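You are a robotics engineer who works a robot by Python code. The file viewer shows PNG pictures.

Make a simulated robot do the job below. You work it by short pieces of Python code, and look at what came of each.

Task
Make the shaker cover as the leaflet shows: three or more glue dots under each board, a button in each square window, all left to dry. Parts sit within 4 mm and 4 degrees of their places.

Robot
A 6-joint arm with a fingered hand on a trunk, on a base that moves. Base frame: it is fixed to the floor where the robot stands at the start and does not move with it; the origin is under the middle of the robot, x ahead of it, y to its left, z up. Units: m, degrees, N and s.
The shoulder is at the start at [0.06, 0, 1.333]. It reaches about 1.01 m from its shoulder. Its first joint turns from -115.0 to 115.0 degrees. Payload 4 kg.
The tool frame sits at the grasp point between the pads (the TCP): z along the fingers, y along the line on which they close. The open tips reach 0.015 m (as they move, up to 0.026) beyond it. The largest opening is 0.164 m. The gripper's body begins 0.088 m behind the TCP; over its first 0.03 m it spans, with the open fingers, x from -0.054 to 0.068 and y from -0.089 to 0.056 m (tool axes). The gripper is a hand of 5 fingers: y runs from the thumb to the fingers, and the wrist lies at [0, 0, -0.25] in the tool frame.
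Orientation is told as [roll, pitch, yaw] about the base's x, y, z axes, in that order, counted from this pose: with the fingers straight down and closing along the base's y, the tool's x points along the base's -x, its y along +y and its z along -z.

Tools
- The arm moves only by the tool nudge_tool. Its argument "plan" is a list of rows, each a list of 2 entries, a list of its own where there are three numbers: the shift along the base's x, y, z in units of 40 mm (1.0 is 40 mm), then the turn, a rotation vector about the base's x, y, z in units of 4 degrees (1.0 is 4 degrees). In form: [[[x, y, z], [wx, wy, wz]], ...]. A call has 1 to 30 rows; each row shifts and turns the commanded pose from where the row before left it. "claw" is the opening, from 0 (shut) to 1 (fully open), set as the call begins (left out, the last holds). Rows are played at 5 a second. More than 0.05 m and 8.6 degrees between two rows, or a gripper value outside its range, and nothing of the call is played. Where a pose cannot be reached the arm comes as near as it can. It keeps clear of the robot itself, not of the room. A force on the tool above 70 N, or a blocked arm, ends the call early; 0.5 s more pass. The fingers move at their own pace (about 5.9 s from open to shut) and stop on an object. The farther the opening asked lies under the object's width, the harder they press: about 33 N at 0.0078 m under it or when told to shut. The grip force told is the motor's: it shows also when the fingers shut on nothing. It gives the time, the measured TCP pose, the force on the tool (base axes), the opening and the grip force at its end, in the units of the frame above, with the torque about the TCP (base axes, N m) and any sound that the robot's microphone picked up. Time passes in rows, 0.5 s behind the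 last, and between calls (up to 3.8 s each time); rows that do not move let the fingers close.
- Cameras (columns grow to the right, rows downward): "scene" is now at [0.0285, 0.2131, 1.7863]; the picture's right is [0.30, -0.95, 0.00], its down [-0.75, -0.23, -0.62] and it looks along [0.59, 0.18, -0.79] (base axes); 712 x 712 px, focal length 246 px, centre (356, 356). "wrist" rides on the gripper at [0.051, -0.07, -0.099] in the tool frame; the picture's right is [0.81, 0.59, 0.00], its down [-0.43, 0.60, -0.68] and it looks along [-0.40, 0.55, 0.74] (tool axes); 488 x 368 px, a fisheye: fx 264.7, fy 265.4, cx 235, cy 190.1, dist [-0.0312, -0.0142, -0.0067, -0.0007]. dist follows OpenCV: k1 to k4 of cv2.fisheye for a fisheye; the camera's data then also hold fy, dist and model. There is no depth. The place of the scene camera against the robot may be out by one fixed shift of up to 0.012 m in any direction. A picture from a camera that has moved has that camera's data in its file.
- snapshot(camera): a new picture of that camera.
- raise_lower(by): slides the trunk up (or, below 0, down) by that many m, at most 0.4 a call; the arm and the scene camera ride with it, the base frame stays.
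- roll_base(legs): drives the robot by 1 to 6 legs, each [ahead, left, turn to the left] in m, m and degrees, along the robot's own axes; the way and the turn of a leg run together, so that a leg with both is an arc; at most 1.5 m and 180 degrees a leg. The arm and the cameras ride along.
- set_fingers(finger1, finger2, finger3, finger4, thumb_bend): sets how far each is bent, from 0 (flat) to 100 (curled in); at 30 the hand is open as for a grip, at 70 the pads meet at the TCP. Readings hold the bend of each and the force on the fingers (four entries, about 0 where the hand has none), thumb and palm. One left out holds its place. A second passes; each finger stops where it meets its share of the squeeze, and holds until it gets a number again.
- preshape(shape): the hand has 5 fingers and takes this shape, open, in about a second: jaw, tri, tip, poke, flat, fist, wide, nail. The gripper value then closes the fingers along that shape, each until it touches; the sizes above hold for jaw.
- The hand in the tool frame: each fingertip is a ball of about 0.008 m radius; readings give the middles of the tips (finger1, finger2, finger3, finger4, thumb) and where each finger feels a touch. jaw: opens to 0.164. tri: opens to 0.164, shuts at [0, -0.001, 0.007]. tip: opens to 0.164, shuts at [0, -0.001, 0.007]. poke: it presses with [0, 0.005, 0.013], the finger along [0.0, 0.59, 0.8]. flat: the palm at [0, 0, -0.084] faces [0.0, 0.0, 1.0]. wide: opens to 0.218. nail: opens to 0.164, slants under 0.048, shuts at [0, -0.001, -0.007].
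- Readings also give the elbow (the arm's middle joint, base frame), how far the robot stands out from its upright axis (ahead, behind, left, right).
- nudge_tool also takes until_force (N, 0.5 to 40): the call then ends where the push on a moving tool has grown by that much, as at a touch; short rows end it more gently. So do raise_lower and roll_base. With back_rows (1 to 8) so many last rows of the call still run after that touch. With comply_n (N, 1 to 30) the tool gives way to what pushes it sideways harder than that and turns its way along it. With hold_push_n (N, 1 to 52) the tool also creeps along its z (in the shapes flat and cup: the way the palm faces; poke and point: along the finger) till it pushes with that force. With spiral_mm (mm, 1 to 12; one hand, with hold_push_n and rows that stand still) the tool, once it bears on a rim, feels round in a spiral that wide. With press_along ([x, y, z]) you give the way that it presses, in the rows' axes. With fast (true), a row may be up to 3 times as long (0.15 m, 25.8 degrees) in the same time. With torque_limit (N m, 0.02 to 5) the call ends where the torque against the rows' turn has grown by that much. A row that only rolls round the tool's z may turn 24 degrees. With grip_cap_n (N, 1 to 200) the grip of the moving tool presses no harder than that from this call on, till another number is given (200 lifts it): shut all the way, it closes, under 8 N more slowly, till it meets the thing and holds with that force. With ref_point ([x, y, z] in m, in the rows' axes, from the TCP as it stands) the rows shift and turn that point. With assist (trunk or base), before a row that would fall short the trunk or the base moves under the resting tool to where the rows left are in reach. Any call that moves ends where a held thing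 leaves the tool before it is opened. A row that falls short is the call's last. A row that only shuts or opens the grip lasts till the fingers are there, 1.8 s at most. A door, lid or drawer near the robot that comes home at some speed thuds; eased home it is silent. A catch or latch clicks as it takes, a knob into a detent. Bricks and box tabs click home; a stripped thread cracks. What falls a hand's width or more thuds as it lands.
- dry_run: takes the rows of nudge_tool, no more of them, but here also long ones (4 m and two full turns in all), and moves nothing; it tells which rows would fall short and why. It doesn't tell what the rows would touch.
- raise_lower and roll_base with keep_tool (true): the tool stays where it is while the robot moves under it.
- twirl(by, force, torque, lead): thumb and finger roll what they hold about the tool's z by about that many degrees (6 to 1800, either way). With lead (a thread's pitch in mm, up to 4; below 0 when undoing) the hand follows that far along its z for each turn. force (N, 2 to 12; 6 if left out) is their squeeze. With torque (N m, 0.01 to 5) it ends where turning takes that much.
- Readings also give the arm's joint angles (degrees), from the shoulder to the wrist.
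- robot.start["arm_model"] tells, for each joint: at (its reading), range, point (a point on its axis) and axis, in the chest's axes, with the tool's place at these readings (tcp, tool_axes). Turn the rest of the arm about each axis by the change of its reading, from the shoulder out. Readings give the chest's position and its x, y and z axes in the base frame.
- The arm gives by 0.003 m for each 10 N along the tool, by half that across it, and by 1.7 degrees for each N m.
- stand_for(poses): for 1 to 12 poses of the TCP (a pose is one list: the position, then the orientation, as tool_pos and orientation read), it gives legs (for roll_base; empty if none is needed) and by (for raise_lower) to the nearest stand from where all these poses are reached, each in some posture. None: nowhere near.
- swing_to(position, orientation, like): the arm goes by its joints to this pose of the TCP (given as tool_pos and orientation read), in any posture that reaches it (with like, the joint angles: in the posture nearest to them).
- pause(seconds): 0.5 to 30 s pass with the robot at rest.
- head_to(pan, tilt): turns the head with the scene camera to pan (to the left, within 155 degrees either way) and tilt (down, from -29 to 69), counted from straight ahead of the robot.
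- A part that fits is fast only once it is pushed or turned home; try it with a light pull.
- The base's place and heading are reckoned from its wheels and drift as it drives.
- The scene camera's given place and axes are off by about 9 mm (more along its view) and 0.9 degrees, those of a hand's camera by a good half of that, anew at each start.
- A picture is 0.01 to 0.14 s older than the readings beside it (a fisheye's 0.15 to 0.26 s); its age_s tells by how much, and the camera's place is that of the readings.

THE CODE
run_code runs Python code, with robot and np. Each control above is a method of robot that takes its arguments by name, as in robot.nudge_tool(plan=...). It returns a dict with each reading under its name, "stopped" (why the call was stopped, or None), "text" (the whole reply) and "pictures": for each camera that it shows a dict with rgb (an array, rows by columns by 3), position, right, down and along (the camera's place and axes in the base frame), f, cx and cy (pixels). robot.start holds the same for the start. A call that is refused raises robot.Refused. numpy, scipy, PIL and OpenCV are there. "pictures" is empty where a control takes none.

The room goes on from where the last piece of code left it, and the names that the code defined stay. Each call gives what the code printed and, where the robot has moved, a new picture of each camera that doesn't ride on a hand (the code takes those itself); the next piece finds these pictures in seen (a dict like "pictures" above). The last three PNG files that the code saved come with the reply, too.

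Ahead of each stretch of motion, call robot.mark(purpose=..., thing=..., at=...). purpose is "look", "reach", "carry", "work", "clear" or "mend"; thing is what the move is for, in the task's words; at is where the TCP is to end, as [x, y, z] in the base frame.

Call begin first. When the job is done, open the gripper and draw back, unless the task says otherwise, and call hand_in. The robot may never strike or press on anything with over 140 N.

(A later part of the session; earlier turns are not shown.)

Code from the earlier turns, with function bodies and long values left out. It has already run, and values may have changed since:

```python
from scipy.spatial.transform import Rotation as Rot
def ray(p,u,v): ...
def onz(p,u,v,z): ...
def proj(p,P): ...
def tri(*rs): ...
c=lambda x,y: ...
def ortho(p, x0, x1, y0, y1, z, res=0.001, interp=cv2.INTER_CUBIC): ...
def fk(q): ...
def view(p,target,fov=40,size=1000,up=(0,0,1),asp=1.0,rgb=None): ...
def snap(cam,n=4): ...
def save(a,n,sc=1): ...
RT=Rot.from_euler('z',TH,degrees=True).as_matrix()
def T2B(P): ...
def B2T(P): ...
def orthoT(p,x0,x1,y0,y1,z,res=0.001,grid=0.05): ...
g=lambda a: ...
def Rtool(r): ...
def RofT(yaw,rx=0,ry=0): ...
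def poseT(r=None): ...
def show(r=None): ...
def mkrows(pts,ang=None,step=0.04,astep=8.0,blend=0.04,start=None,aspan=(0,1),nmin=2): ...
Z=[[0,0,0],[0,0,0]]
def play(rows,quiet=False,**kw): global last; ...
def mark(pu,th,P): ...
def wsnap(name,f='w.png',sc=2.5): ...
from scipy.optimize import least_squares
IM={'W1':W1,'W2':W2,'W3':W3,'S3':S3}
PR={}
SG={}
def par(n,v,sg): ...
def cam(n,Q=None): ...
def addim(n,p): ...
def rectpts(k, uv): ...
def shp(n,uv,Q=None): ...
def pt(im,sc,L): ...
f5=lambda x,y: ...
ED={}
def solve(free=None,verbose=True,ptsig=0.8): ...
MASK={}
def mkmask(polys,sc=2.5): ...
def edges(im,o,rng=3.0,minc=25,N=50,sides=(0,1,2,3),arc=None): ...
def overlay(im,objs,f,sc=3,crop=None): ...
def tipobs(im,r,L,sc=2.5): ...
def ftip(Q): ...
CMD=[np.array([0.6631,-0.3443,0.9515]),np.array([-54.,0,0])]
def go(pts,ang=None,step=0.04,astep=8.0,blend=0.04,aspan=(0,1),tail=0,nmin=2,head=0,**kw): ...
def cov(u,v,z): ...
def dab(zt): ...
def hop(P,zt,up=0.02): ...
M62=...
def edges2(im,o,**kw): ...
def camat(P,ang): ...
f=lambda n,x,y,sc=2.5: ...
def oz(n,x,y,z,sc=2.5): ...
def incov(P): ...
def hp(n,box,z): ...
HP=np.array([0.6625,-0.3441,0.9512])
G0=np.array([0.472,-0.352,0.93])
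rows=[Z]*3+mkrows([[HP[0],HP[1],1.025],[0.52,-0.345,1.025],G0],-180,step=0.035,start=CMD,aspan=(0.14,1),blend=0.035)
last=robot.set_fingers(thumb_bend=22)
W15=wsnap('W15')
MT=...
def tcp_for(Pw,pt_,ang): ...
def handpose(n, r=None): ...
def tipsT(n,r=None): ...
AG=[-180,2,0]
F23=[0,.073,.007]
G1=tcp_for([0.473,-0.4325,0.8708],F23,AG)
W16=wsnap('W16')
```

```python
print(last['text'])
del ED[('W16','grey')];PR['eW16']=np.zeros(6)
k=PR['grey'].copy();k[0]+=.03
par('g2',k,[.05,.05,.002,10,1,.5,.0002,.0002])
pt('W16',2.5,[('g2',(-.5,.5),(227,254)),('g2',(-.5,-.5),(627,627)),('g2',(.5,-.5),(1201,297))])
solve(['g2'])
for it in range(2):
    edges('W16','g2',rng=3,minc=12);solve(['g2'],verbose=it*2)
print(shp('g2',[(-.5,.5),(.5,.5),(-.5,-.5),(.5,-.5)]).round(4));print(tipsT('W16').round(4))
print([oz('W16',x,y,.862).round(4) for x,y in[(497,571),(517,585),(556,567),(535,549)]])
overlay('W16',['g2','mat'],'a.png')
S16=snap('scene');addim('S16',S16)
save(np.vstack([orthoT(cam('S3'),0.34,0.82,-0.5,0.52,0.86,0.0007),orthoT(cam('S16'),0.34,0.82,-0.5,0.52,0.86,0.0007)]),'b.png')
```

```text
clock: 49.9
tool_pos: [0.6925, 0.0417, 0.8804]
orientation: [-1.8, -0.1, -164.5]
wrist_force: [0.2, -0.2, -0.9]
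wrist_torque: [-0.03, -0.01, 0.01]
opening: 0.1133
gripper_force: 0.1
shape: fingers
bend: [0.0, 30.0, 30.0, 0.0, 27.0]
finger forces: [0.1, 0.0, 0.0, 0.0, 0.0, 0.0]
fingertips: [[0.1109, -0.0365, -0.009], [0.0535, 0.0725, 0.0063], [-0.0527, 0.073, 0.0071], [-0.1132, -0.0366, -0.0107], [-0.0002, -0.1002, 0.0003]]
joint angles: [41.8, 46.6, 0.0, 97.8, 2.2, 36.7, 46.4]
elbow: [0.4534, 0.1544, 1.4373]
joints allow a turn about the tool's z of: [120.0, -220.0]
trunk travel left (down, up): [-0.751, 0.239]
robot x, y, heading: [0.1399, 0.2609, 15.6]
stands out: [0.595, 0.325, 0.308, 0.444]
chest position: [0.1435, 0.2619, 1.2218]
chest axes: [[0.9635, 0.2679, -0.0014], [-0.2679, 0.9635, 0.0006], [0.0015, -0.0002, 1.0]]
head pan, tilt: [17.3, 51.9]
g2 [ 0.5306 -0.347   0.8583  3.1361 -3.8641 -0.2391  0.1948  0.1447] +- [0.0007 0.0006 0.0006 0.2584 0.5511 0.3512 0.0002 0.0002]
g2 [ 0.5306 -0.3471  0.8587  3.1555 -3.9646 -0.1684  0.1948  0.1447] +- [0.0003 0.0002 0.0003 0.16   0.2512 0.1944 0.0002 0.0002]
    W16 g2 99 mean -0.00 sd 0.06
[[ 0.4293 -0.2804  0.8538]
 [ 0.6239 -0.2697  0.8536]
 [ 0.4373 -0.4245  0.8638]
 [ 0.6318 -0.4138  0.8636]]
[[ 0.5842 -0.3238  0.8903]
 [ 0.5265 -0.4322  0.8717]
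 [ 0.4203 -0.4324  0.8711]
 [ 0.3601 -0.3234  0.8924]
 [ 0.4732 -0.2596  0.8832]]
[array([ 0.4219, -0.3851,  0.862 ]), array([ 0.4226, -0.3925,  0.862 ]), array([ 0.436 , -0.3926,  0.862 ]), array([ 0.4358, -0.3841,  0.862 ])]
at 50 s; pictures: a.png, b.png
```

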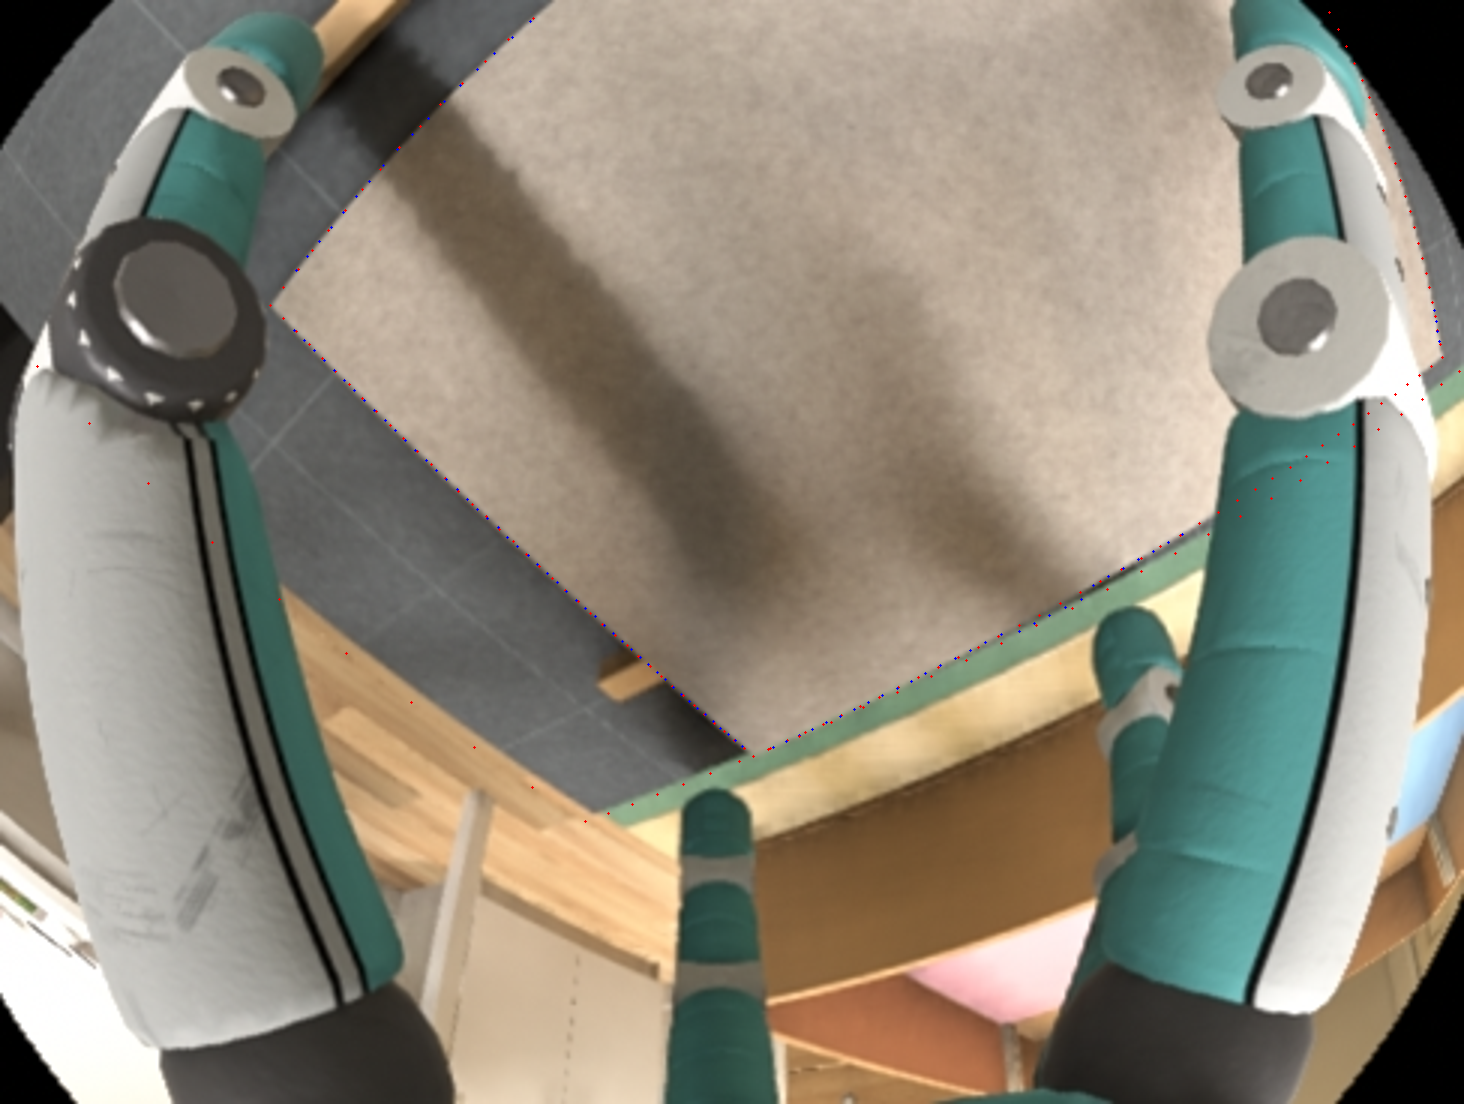

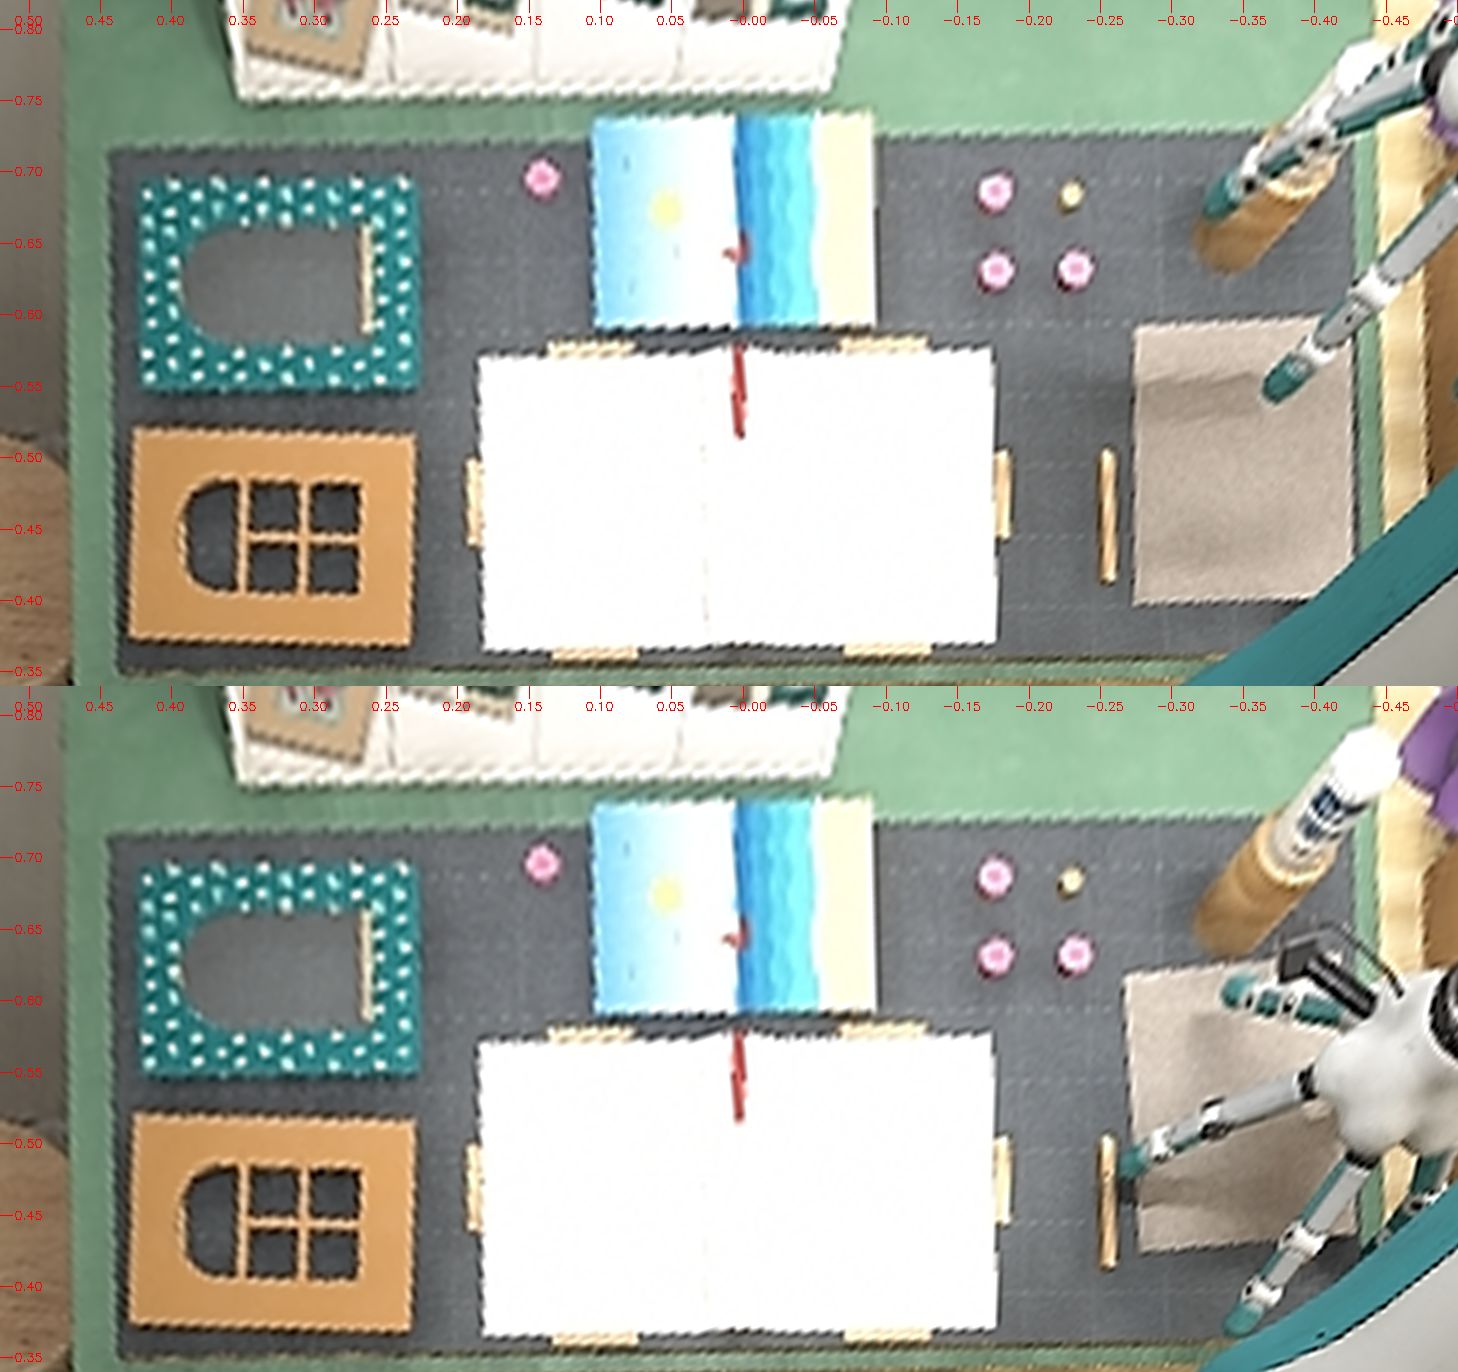

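```python
r_=robot.snapshot(camera='wrist');print(r_['text']);print(W16['age_s'],r_['pictures']['wrist']['age_s'])
W17=wsnap('W17');addim('W17',W17);MASK['W17']=MT
print(np.abs(W17['rgb'].astype(float)-W16['rgb']).mean(),W17['position'],W16['position'])
par('g3',PR['g2'].copy(),[.05,.05,.01,10,2,1,.0002,.0002])
for it in range(2):
    edges('W17','g3',rng=4,minc=12);solve(['g3'],verbose=it*2)
print(shp('g3',[(-.5,.5),(.5,.5),(-.5,-.5),(.5,-.5)]).round(4));print(tipsT('W17').round(4))
print([oz('W17',x,y,.862).round(4) for x,y in[(497,571),(517,585),(556,567),(535,549)]])
```

```text
taken
0.249 0.249
0.6253916458778808 [0.724  0.1193 0.9802] [0.724  0.1193 0.9802]
g3 [ 0.5306 -0.3471  0.8588  3.1403 -3.9289 -0.2095  0.1948  0.1447] +- [0.0004 0.0003 0.0003 0.19   0.2893 0.225  0.0002 0.0002]
    W17 g3 99 mean -0.00 sd 0.06
[[ 0.4293 -0.2804  0.8538]
 [ 0.6239 -0.2697  0.8538]
 [ 0.4372 -0.4246  0.8638]
 [ 0.6318 -0.4139  0.8637]]
[[ 0.5842 -0.3238  0.8903]
 [ 0.5265 -0.4322  0.8717]
 [ 0.4203 -0.4324  0.8711]
 [ 0.3601 -0.3234  0.8924]
 [ 0.4732 -0.2596  0.8832]]
[array([ 0.4219, -0.3851,  0.862 ]), array([ 0.4226, -0.3925,  0.862 ]), array([ 0.436 , -0.3926,  0.862 ]), array([ 0.4358, -0.3841,  0.862 ])]
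at 50 s; pictures: w.png
```

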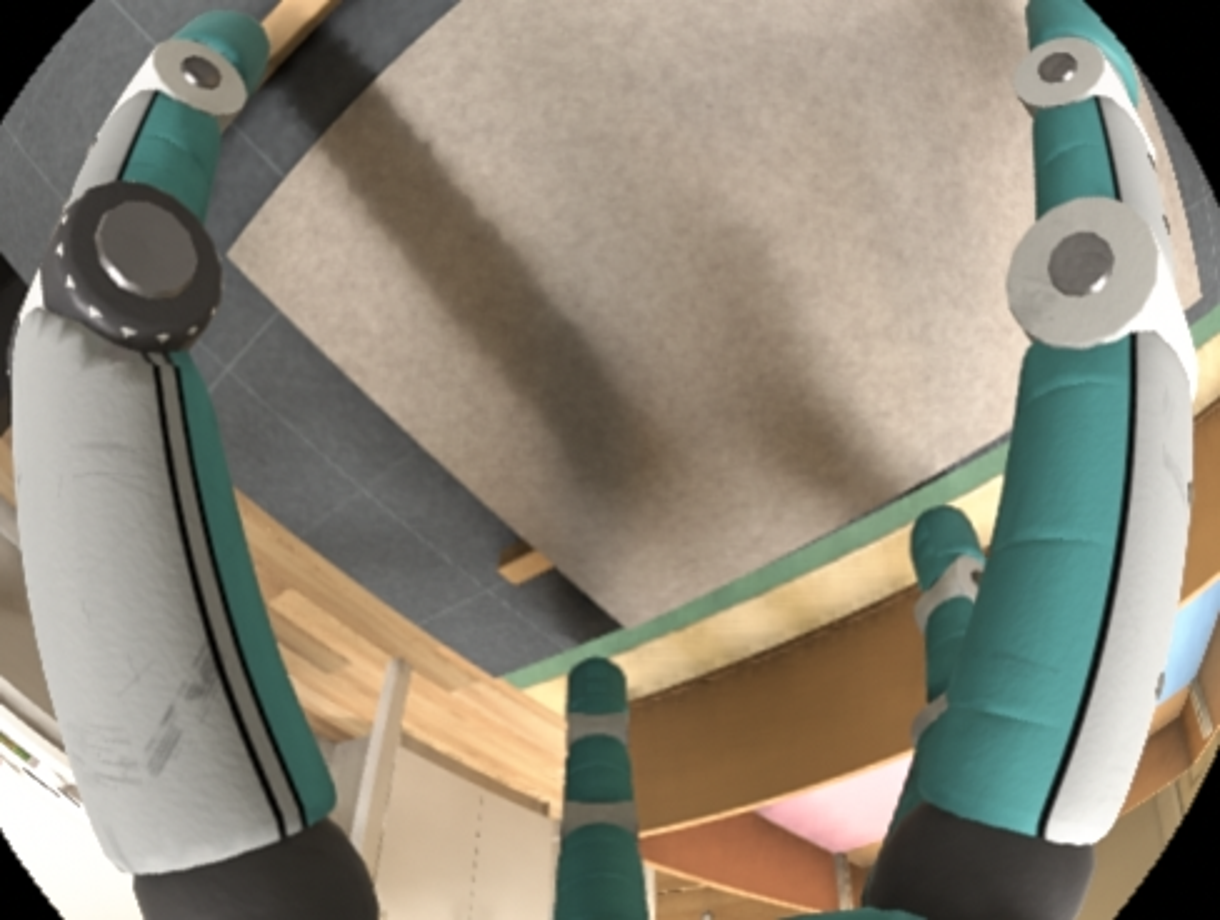

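```python
last=robot.pause(seconds=0.5);show()
W17=wsnap('W17');addim('W17',W17);MASK['W17']=MT
for n in['W1','W2','W3','W4','W6','W8','W12','W13','W16']: SG['e'+n][1][:]=[.0015]*3+[.2]*3
for it in range(2):
    edges('W17','g3',rng=4,minc=12);solve(['g3'],verbose=0)
BASE=['cW','cS','cover','pic','teal','orange','grey','mat','bA','bB','bC','bD','btop','hold']
solve(BASE+['e'+n for n in['S3','W1','W2','W3','W4','W5','W6','W7','W8','W10','W11','W12','W13','W15']])
solve(['g3'])
for n in['W1','W2','W3','W4','W5','W6','W7','W8','W10','W11','W12','W13','W15']:print(n,(PR['e'+n]*[1e3,1e3,1e3,1,1,1]).round(2))
print(shp('g3',[(-.5,.5),(.5,.5),(-.5,-.5),(.5,-.5)]).round(4));print(tipsT('W17').round(4))
overlay('W17',['g3','mat'],'a.png')
```

```text
t 50.4 P [ 0.4733 -0.3597  0.8806] ang [-180.1    1.8   -0. ] F [0.2, 0.3, -0.2] M [-0.03, 0.0, 0.0] open 0.1133 gf 0.1 ff [0.1, 0.1, 0.1, 0.0, 0.0, 0.0] bend [0.0, 30.0, 30.0, 0.0, 27.0] stop None
   ['mean force: [-0.32, -0.31, -0.53]']
cW [-0.0021 -0.0011  0.0046  0.4382 -0.0371 -0.1288  0.0004] +- [0.0002 0.0002 0.0002 0.0596 0.0576 0.0433 0.0008]
cS [ 0.0065  0.0105  0.0003 -1.0171 -0.1612 -0.7053 -0.0005] +- [0.0025 0.0024 0.0028 0.182  0.1927 0.1372 0.0028]
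cover [0.4729 0.002  0.8556 0.9879 0.0004 0.0011 0.2053 0.3598] +- [0.0003 0.0003 0.0004 0.0603 0.0099 0.01   0.0003 0.0004]
pic [ 0.6631  0.0067  0.863  90.9721  0.0014 -0.0003  0.1956  0.1461] +- [0.0004 0.0003 0.0004 0.0793 0.0099 0.01   0.0003 0.0003]
teal [ 0.6169  0.3261  0.8619 90.5515 -0.0021 -0.0004  0.1971  0.1457] +- [0.0006 0.0007 0.0005 0.0965 0.01   0.01   0.0006 0.0003]
orange [ 0.4401  0.3287  0.8662 88.7047  0.0006  0.0005  0.1959  0.1456] +- [0.0005 0.0007 0.0004 0.081  0.01   0.01   0.0006 0.0003]
grey [ 0.4983 -0.3484  0.8618 -0.0208 -4.5707  0.0876  0.1946  0.1446] +- [0.0004 0.0004 0.0004 0.0742 0.1588 0.1384 0.0004 0.0003]
mat [ 0.545   0.0034  0.8513  0.9744  0.0006 -0.0003  0.3713  0.8799] +- [0.002  0.0005 0.0019 0.0827 0.01   0.01   0.0033 0.0019]
bA [ 0.6287 -0.2299  0.8647  0.0109] +- [0.0004 0.0003 0.0004 0.0001]
bB [ 0.6278 -0.1749  0.8648  0.0109] +- [0.0004 0.0003 0.0004 0.0001]
bC [ 0.6828 -0.1738  0.8646  0.0109] +- [0.0004 0.0004 0.0004 0.0001]
bD [0.6975 0.1396 0.8567 0.0109] +- [0.0008 0.0006 0.0006 0.0002]
btop [ 0.6605 -0.3438  0.9781  0.0194] +- [0.0011 0.0005 0.0009 0.0002]
hold [ 0.6609 -0.3442  0.9185  0.0259] +- [0.0007 0.0004 0.0007 0.0002]
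g3 [ 0.5298 -0.3473  0.8606  3.16   -3.9506 -0.1461  0.1948  0.1447] +- [0.0004 0.0003 0.0003 0.196  0.2943 0.2273 0.0002 0.0002]
W1 [ 0.11 -1.78  0.11 -0.   -0.06  0.05]
W2 [-0.26  0.62 -0.37 -0.02 -0.03  0.07]
W3 [-0.06 -0.19 -1.16 -0.11  0.01  0.09]
W4 [-0.43  0.81  1.65 -0.04 -0.06 -0.01]
W5 [ 0.43 -0.19  0.32  0.08 -0.08 -0.09]
W6 [-0.82 -0.54 -1.46 -0.11  0.12  0.18]
W7 [-0.19  0.33  0.62  0.01  0.07  0.01]
W8 [ 0.03 -0.5   0.54 -0.14 -0.03  0.03]
W10 [ 0.23  0.13 -0.44 -0.02  0.1  -0.03]
W11 [-0.22 -0.44 -0.   -0.09 -0.16 -0.03]
W12 [ 2.03  0.82 -0.44  0.33  0.37  0.02]
W13 [ 0.03 -0.52  0.52  0.05 -0.06 -0.03]
W15 [-0.33  0.32 -0.44 -0.06  0.04 -0.11]
[[ 0.4286 -0.2806  0.8558]
 [ 0.6231 -0.2699  0.8555]
 [ 0.4365 -0.4248  0.8657]
 [ 0.6311 -0.4141  0.8655]]
[[ 0.5843 -0.3237  0.8907]
 [ 0.5267 -0.4321  0.872 ]
 [ 0.4205 -0.4324  0.8712]
 [ 0.3602 -0.3233  0.8924]
 [ 0.4733 -0.2596  0.8834]]
at 50 s; pictures: scene, w.png, a.png
```

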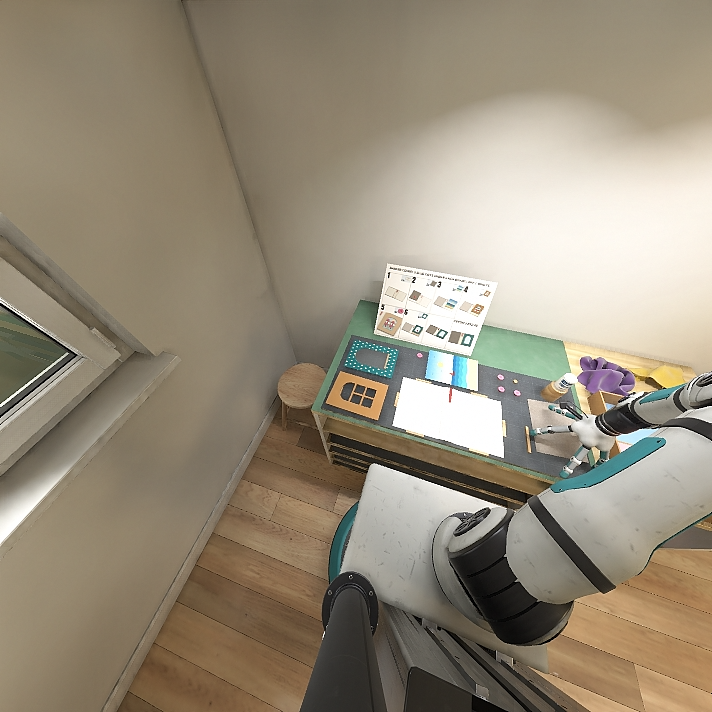

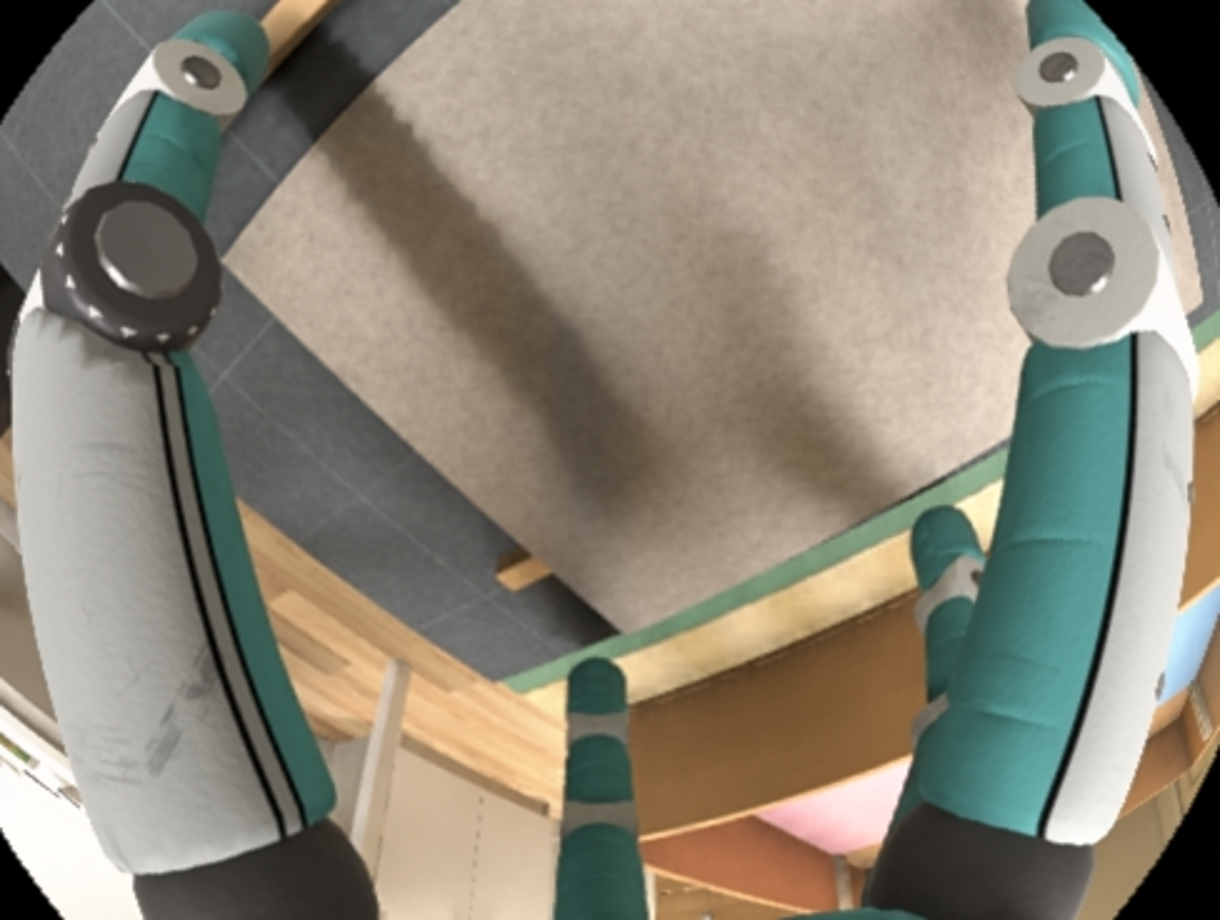

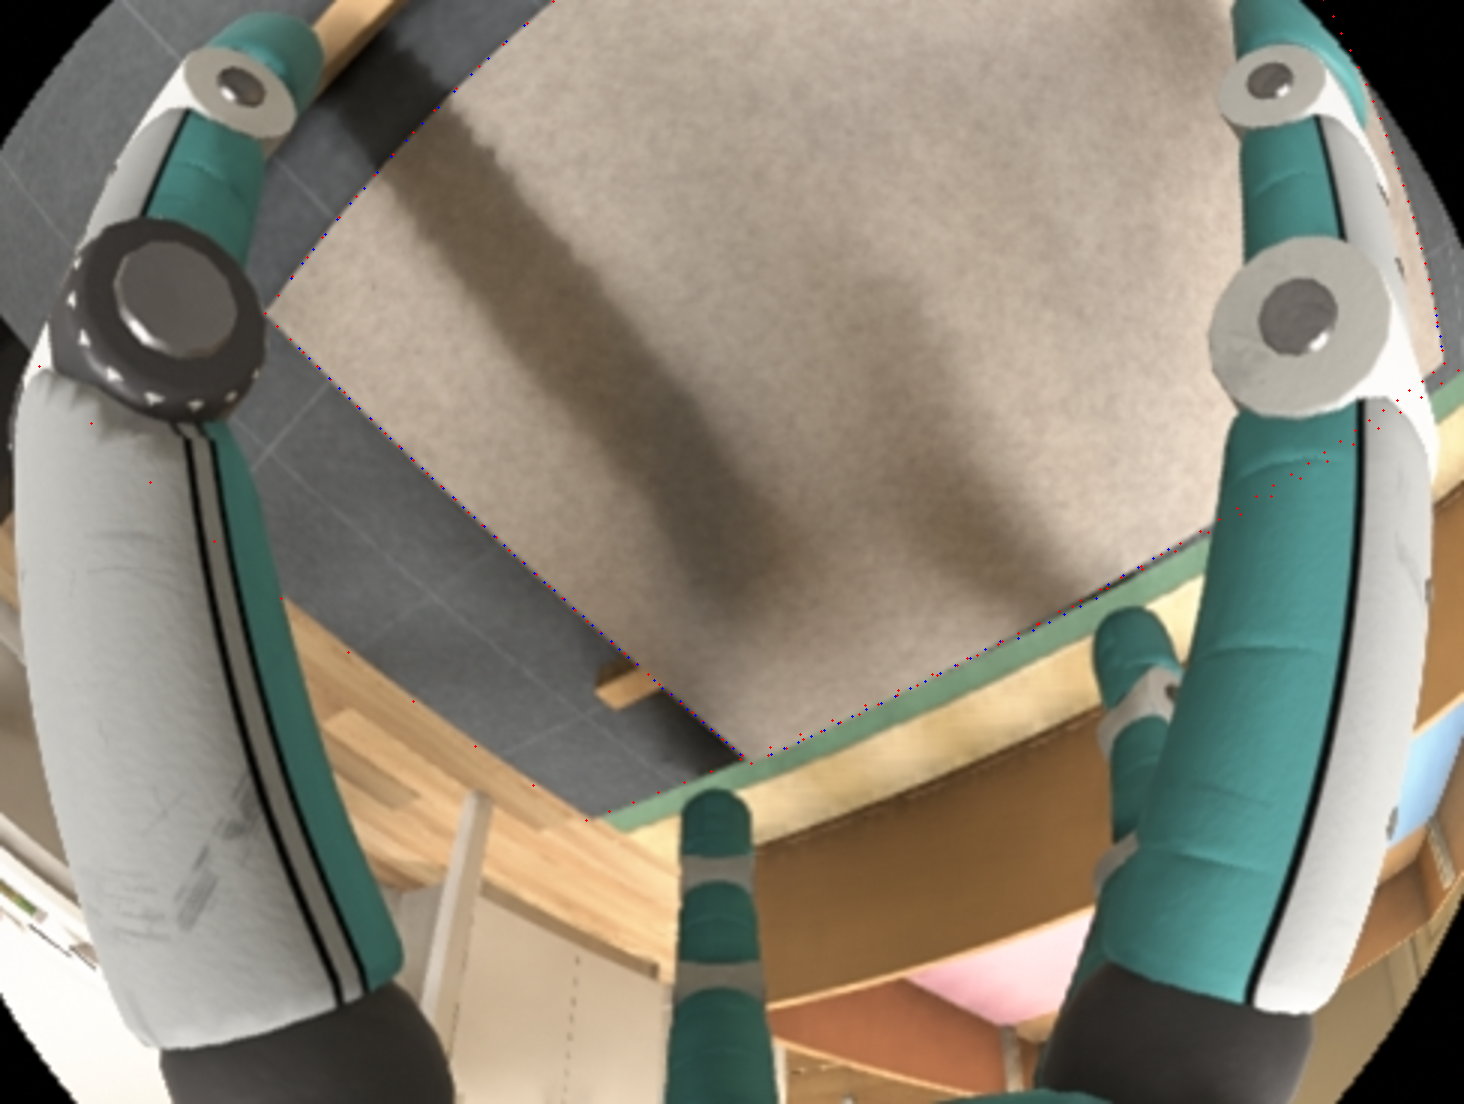

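```python
AG=[-180+3.2,2,0.1];nG=np.array([.055,-.9985,0]);MG=np.array([.5044,-.4210,0])
gp=lambda d,z:tcp_for(MG+nG*d+[0,0,z],F23,AG)
mark('reach','grey board',gp(.004,.865))
go([gp(.013,.8705),gp(.010,.8693)],AG,step=0.012,blend=.003,quiet=True)
mark('work','grey board',gp(.004,.865))
go([gp(.006,.8693),gp(.004,.8648)],AG,step=0.002,blend=.001,tail=2)
def fitboard(n,o,src,mask,rngs=(8,4,3),minc=12,sides=(0,1,2,3),sig=[.05,.05,.02,10,10,10,.0002,.0002],teal=False):
    p=wsnap(n,f=None);addim(n,p);MASK[n]=mask
    par(o,np.array(src,float).copy(),sig);refit(n,o,rngs,minc,sides,teal)
def refit(n,o,rngs=(3,3),minc=12,sides=(0,1,2,3),teal=False):
    for rg in rngs:
        p=IM[n];old=p['rgb']
        if teal:
            a=old.astype(float);p['rgb']=np.repeat(((a[...,1]-a[...,0])/(a[...,1]+a[...,0]+10)*400)[...,None],3,2)
        try: edges(n,o,rng=rg,minc=minc,sides=sides,N=70)
        finally: p['rgb']=old
        solve([o],verbose=0)
    solve([o],verbose=2)
    print(shp(o,[(-.5,.5),(.5,.5),(-.5,-.5),(.5,-.5)]).round(4))
fitboard('W18','g4',PR['g3'],MT)
print(tipsT('W18').round(4));overlay('W18',['g4'],'a.png')
```

```text
t 53.5 P [ 0.4987 -0.3518  0.8738] ang [-177.1    1.9    0.4] F [-0.5, 0.2, 0.5] M [-0.01, -0.01, 0.02] open 0.1137 gf 0.0 ff [0.0, 0.1, 0.0, 0.0, 0.1, 0.1] bend [0.0, 30.0, 30.0, 0.0, 27.0] stop None
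   ['mean force: [0.14, -0.17, 0.15]', "joints allow a turn about the tool's z of: [120.0, -210.0]"]
g4 [ 0.5268 -0.3549  0.8626  3.1616 -2.6888 -1.7467  0.1948  0.1447] +- [0.0195 0.0243 0.0164 6.1769 5.2546 5.2696 0.0002 0.0002]
    W18 g4 93 mean 0.01 sd 0.10
[[ 0.4256 -0.2881  0.8564]
 [ 0.6201 -0.2773  0.8618]
 [ 0.4335 -0.4325  0.8634]
 [ 0.628  -0.4216  0.8688]]
[[ 0.6077 -0.31    0.8834]
 [ 0.5557 -0.4212  0.8648]
 [ 0.4497 -0.4271  0.8646]
 [ 0.3839 -0.3213  0.8863]
 [ 0.4934 -0.2517  0.8768]]
at 54 s; pictures: scene, a.png
```

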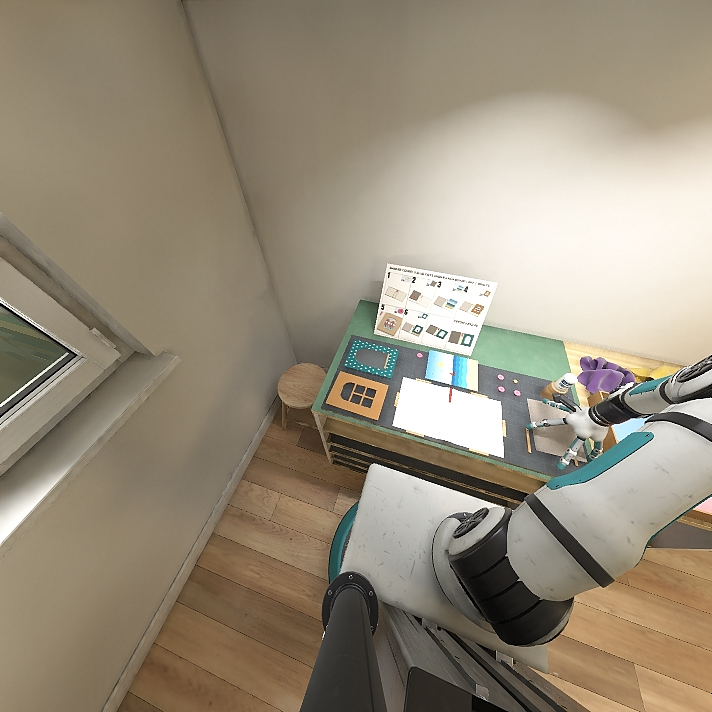

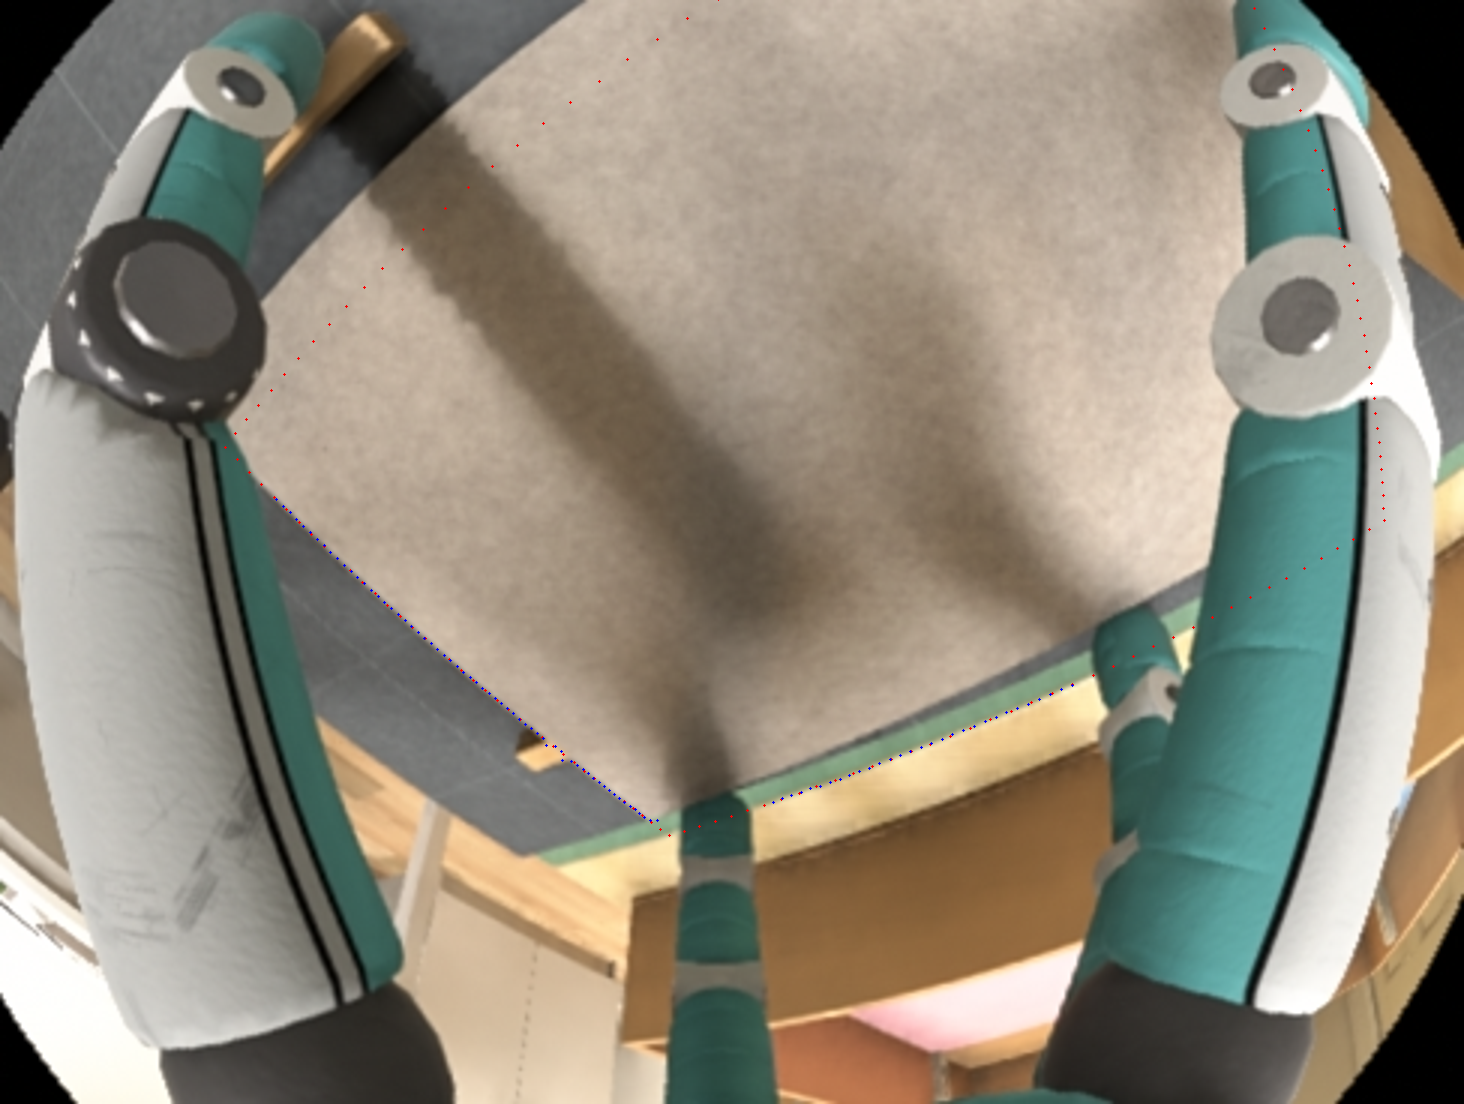

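```python
SIDE={0:[(.5,-.5),(.5,.5)],1:[(-.5,.5),(.5,.5)],2:[(-.5,-.5),(-.5,.5)],3:[(-.5,-.5),(.5,-.5)]}
def seed(n,o,L,sc=3,k0=None,sig=None):
    c_=cam(n);k0=np.array(SG[o][0] if k0 is None else k0,float);sg=np.array(SG[o][1] if sig is None else sig,float)
    def res(x):
        k=k0+x*sg;out=[]
        for sd,(u,v) in L:
            oo,d=ray(c_,(u+.5)/sc-.5,(v+.5)/sc-.5);A,B=T2B(rectpts(k,SIDE[sd]));nn=np.cross(A-oo,B-oo);out.append(265*d@nn/np.linalg.norm(nn)/.5)
        return np.r_[out,x]
    so=least_squares(res,np.zeros(8));PR[o]=k0+so.x*sg;print('seed',PR[o].round(4),so.fun[:len(L)].round(1))
seed('W18','g4',[(1,(580,3)),(1,(447,108)),(1,(275,288)),(2,(280,502)),(2,(500,705)),(2,(635,806)),(3,(760,789)),(3,(950,699)),(3,(1080,631)),(3,(1195,569))])
refit('W18','g4',(2,2))
print(tipsT('W18').round(4));overlay('W18',['g4'],'a.png')
save(view(cam('W18'),T2B([.49,-.42,.863]),50,1400,asp=.4),'b.png')
```

```text
seed [ 0.5334 -0.3433  0.8609  3.0724 -2.7019  2.9563  0.1948  0.1447] [ 0.5 -0.8  0.3  0.7 -1.8  1.2  0.7 -0.7 -1.   1.1]
g4 [ 0.5307 -0.3437  0.8608  2.3721 -2.1889  1.5082  0.1948  0.1447] +- [0.0006 0.0002 0.0003 0.2209 0.2604 0.2905 0.0002 0.0002]
    W18 g4 112 mean 0.01 sd 0.07
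[[ 0.4303 -0.2755  0.8609]
 [ 0.6249 -0.2675  0.8555]
 [ 0.4364 -0.4199  0.8662]
 [ 0.631  -0.412   0.8608]]
[[ 0.6077 -0.31    0.8834]
 [ 0.5557 -0.4212  0.8648]
 [ 0.4497 -0.4271  0.8646]
 [ 0.3839 -0.3213  0.8863]
 [ 0.4934 -0.2517  0.8768]]
at 54 s; pictures: a.png, b.png
```

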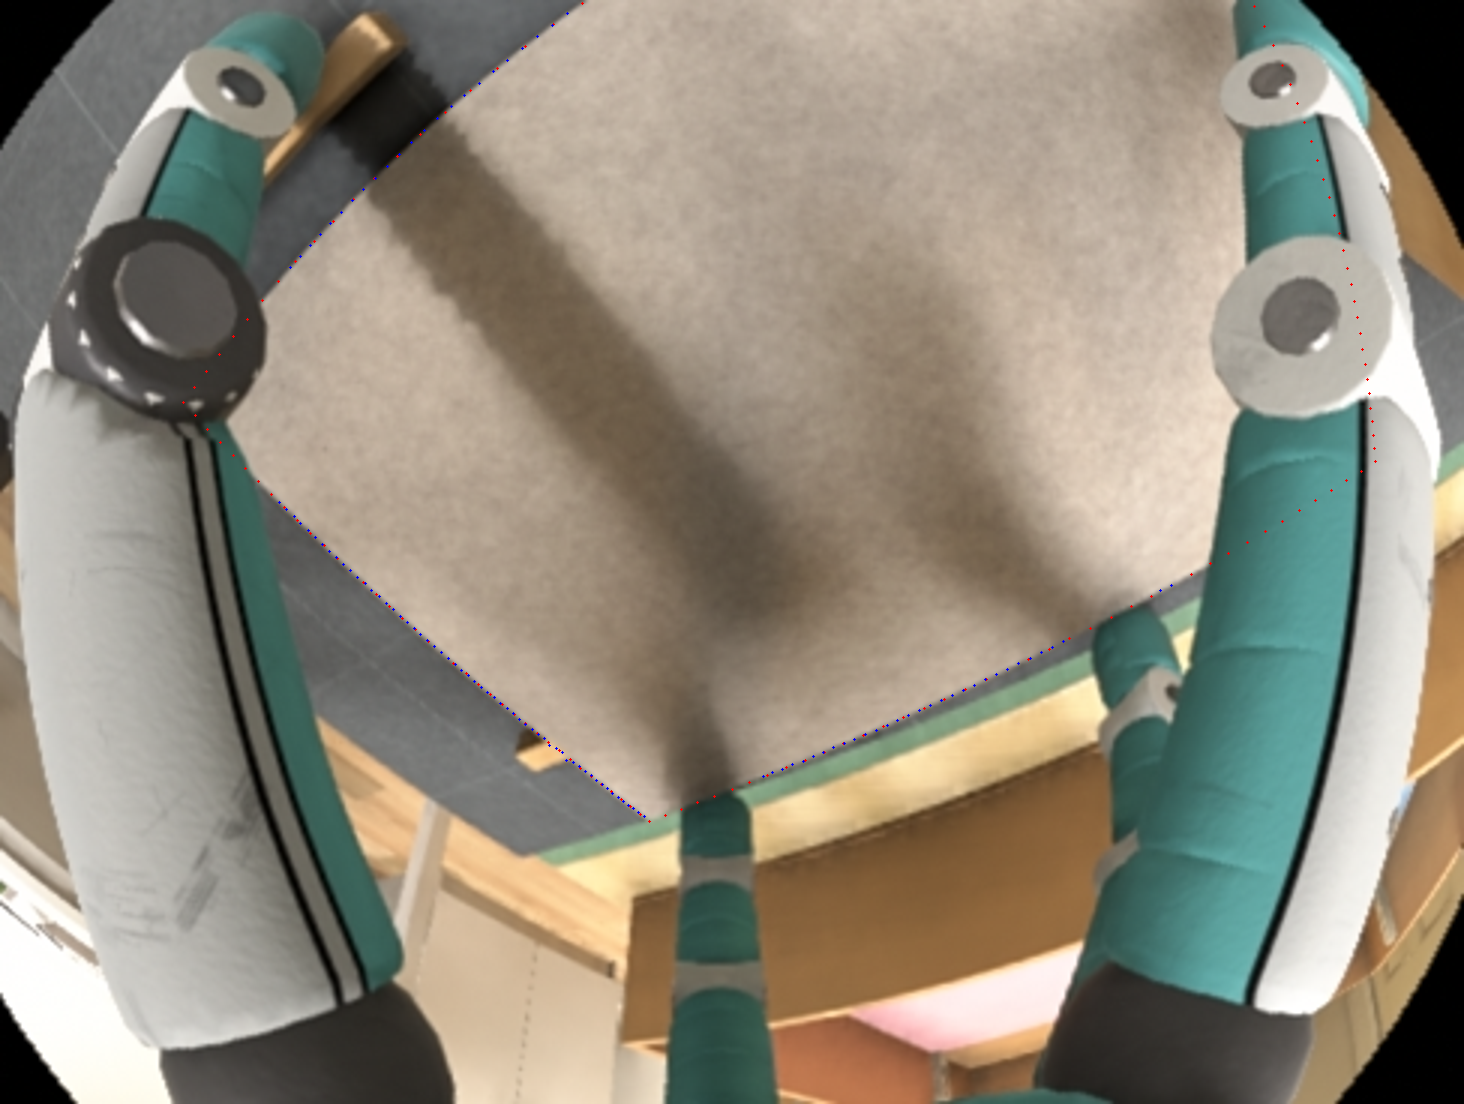

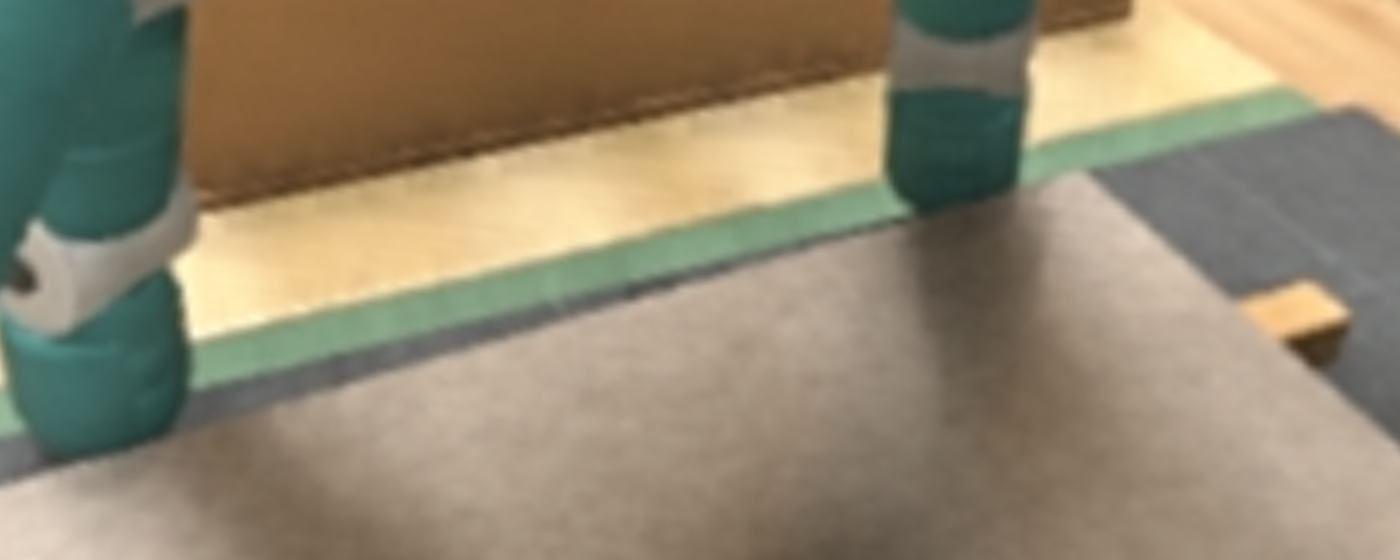

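```python
AG=[-180+3.2,0.5,3.2]
go([gp(.0032,.8655)],AG,step=0.002,astep=1.0,tail=2)
k=PR['g4'].copy();k[4]=-.3;k[5]=3.5;k[2]=.862
fitboard('W19','g5',k,MT,rngs=(4,2.5,2))
print(tipsT('W19').round(4));overlay('W19',['g5'],'a.png')
print([oz('W18',x,y,.8615,3).round(4) for x,y in[(365,12),(398,40)]])
```

```text
t 55.2 P [ 0.4978 -0.3502  0.8729] ang [-176.9    0.2    3.4] F [-0.5, -0.4, 0.2] M [-0.01, 0.02, 0.05] open 0.1137 gf 0.3 ff [0.0, 0.2, 0.1, 0.0, 0.1, 0.1] bend [0.0, 30.0, 30.0, 0.0, 27.0] stop None
   ['mean force: [0.37, -0.59, 0.21]', "joints allow a turn about the tool's z of: [120.0, -220.0]"]
g5 [ 0.5298 -0.344   0.8619  2.5938 -1.653   2.1715  0.1948  0.1447] +- [0.0006 0.0002 0.0003 0.2452 0.2588 0.3013 0.0002 0.0002]
    W19 g5 109 mean -0.00 sd 0.07
[[ 0.4292 -0.276   0.8638]
 [ 0.6237 -0.2673  0.8561]
 [ 0.4359 -0.4206  0.8677]
 [ 0.6303 -0.4119  0.8601]]
[[ 0.6069 -0.3078  0.8756]
 [ 0.5546 -0.4196  0.8629]
 [ 0.4487 -0.4259  0.8684]
 [ 0.3836 -0.3198  0.8905]
 [ 0.4922 -0.2501  0.8733]]
[array([ 0.5067, -0.2514,  0.8615]), array([ 0.5077, -0.2588,  0.8615])]
at 55 s; pictures: scene, a.png
```

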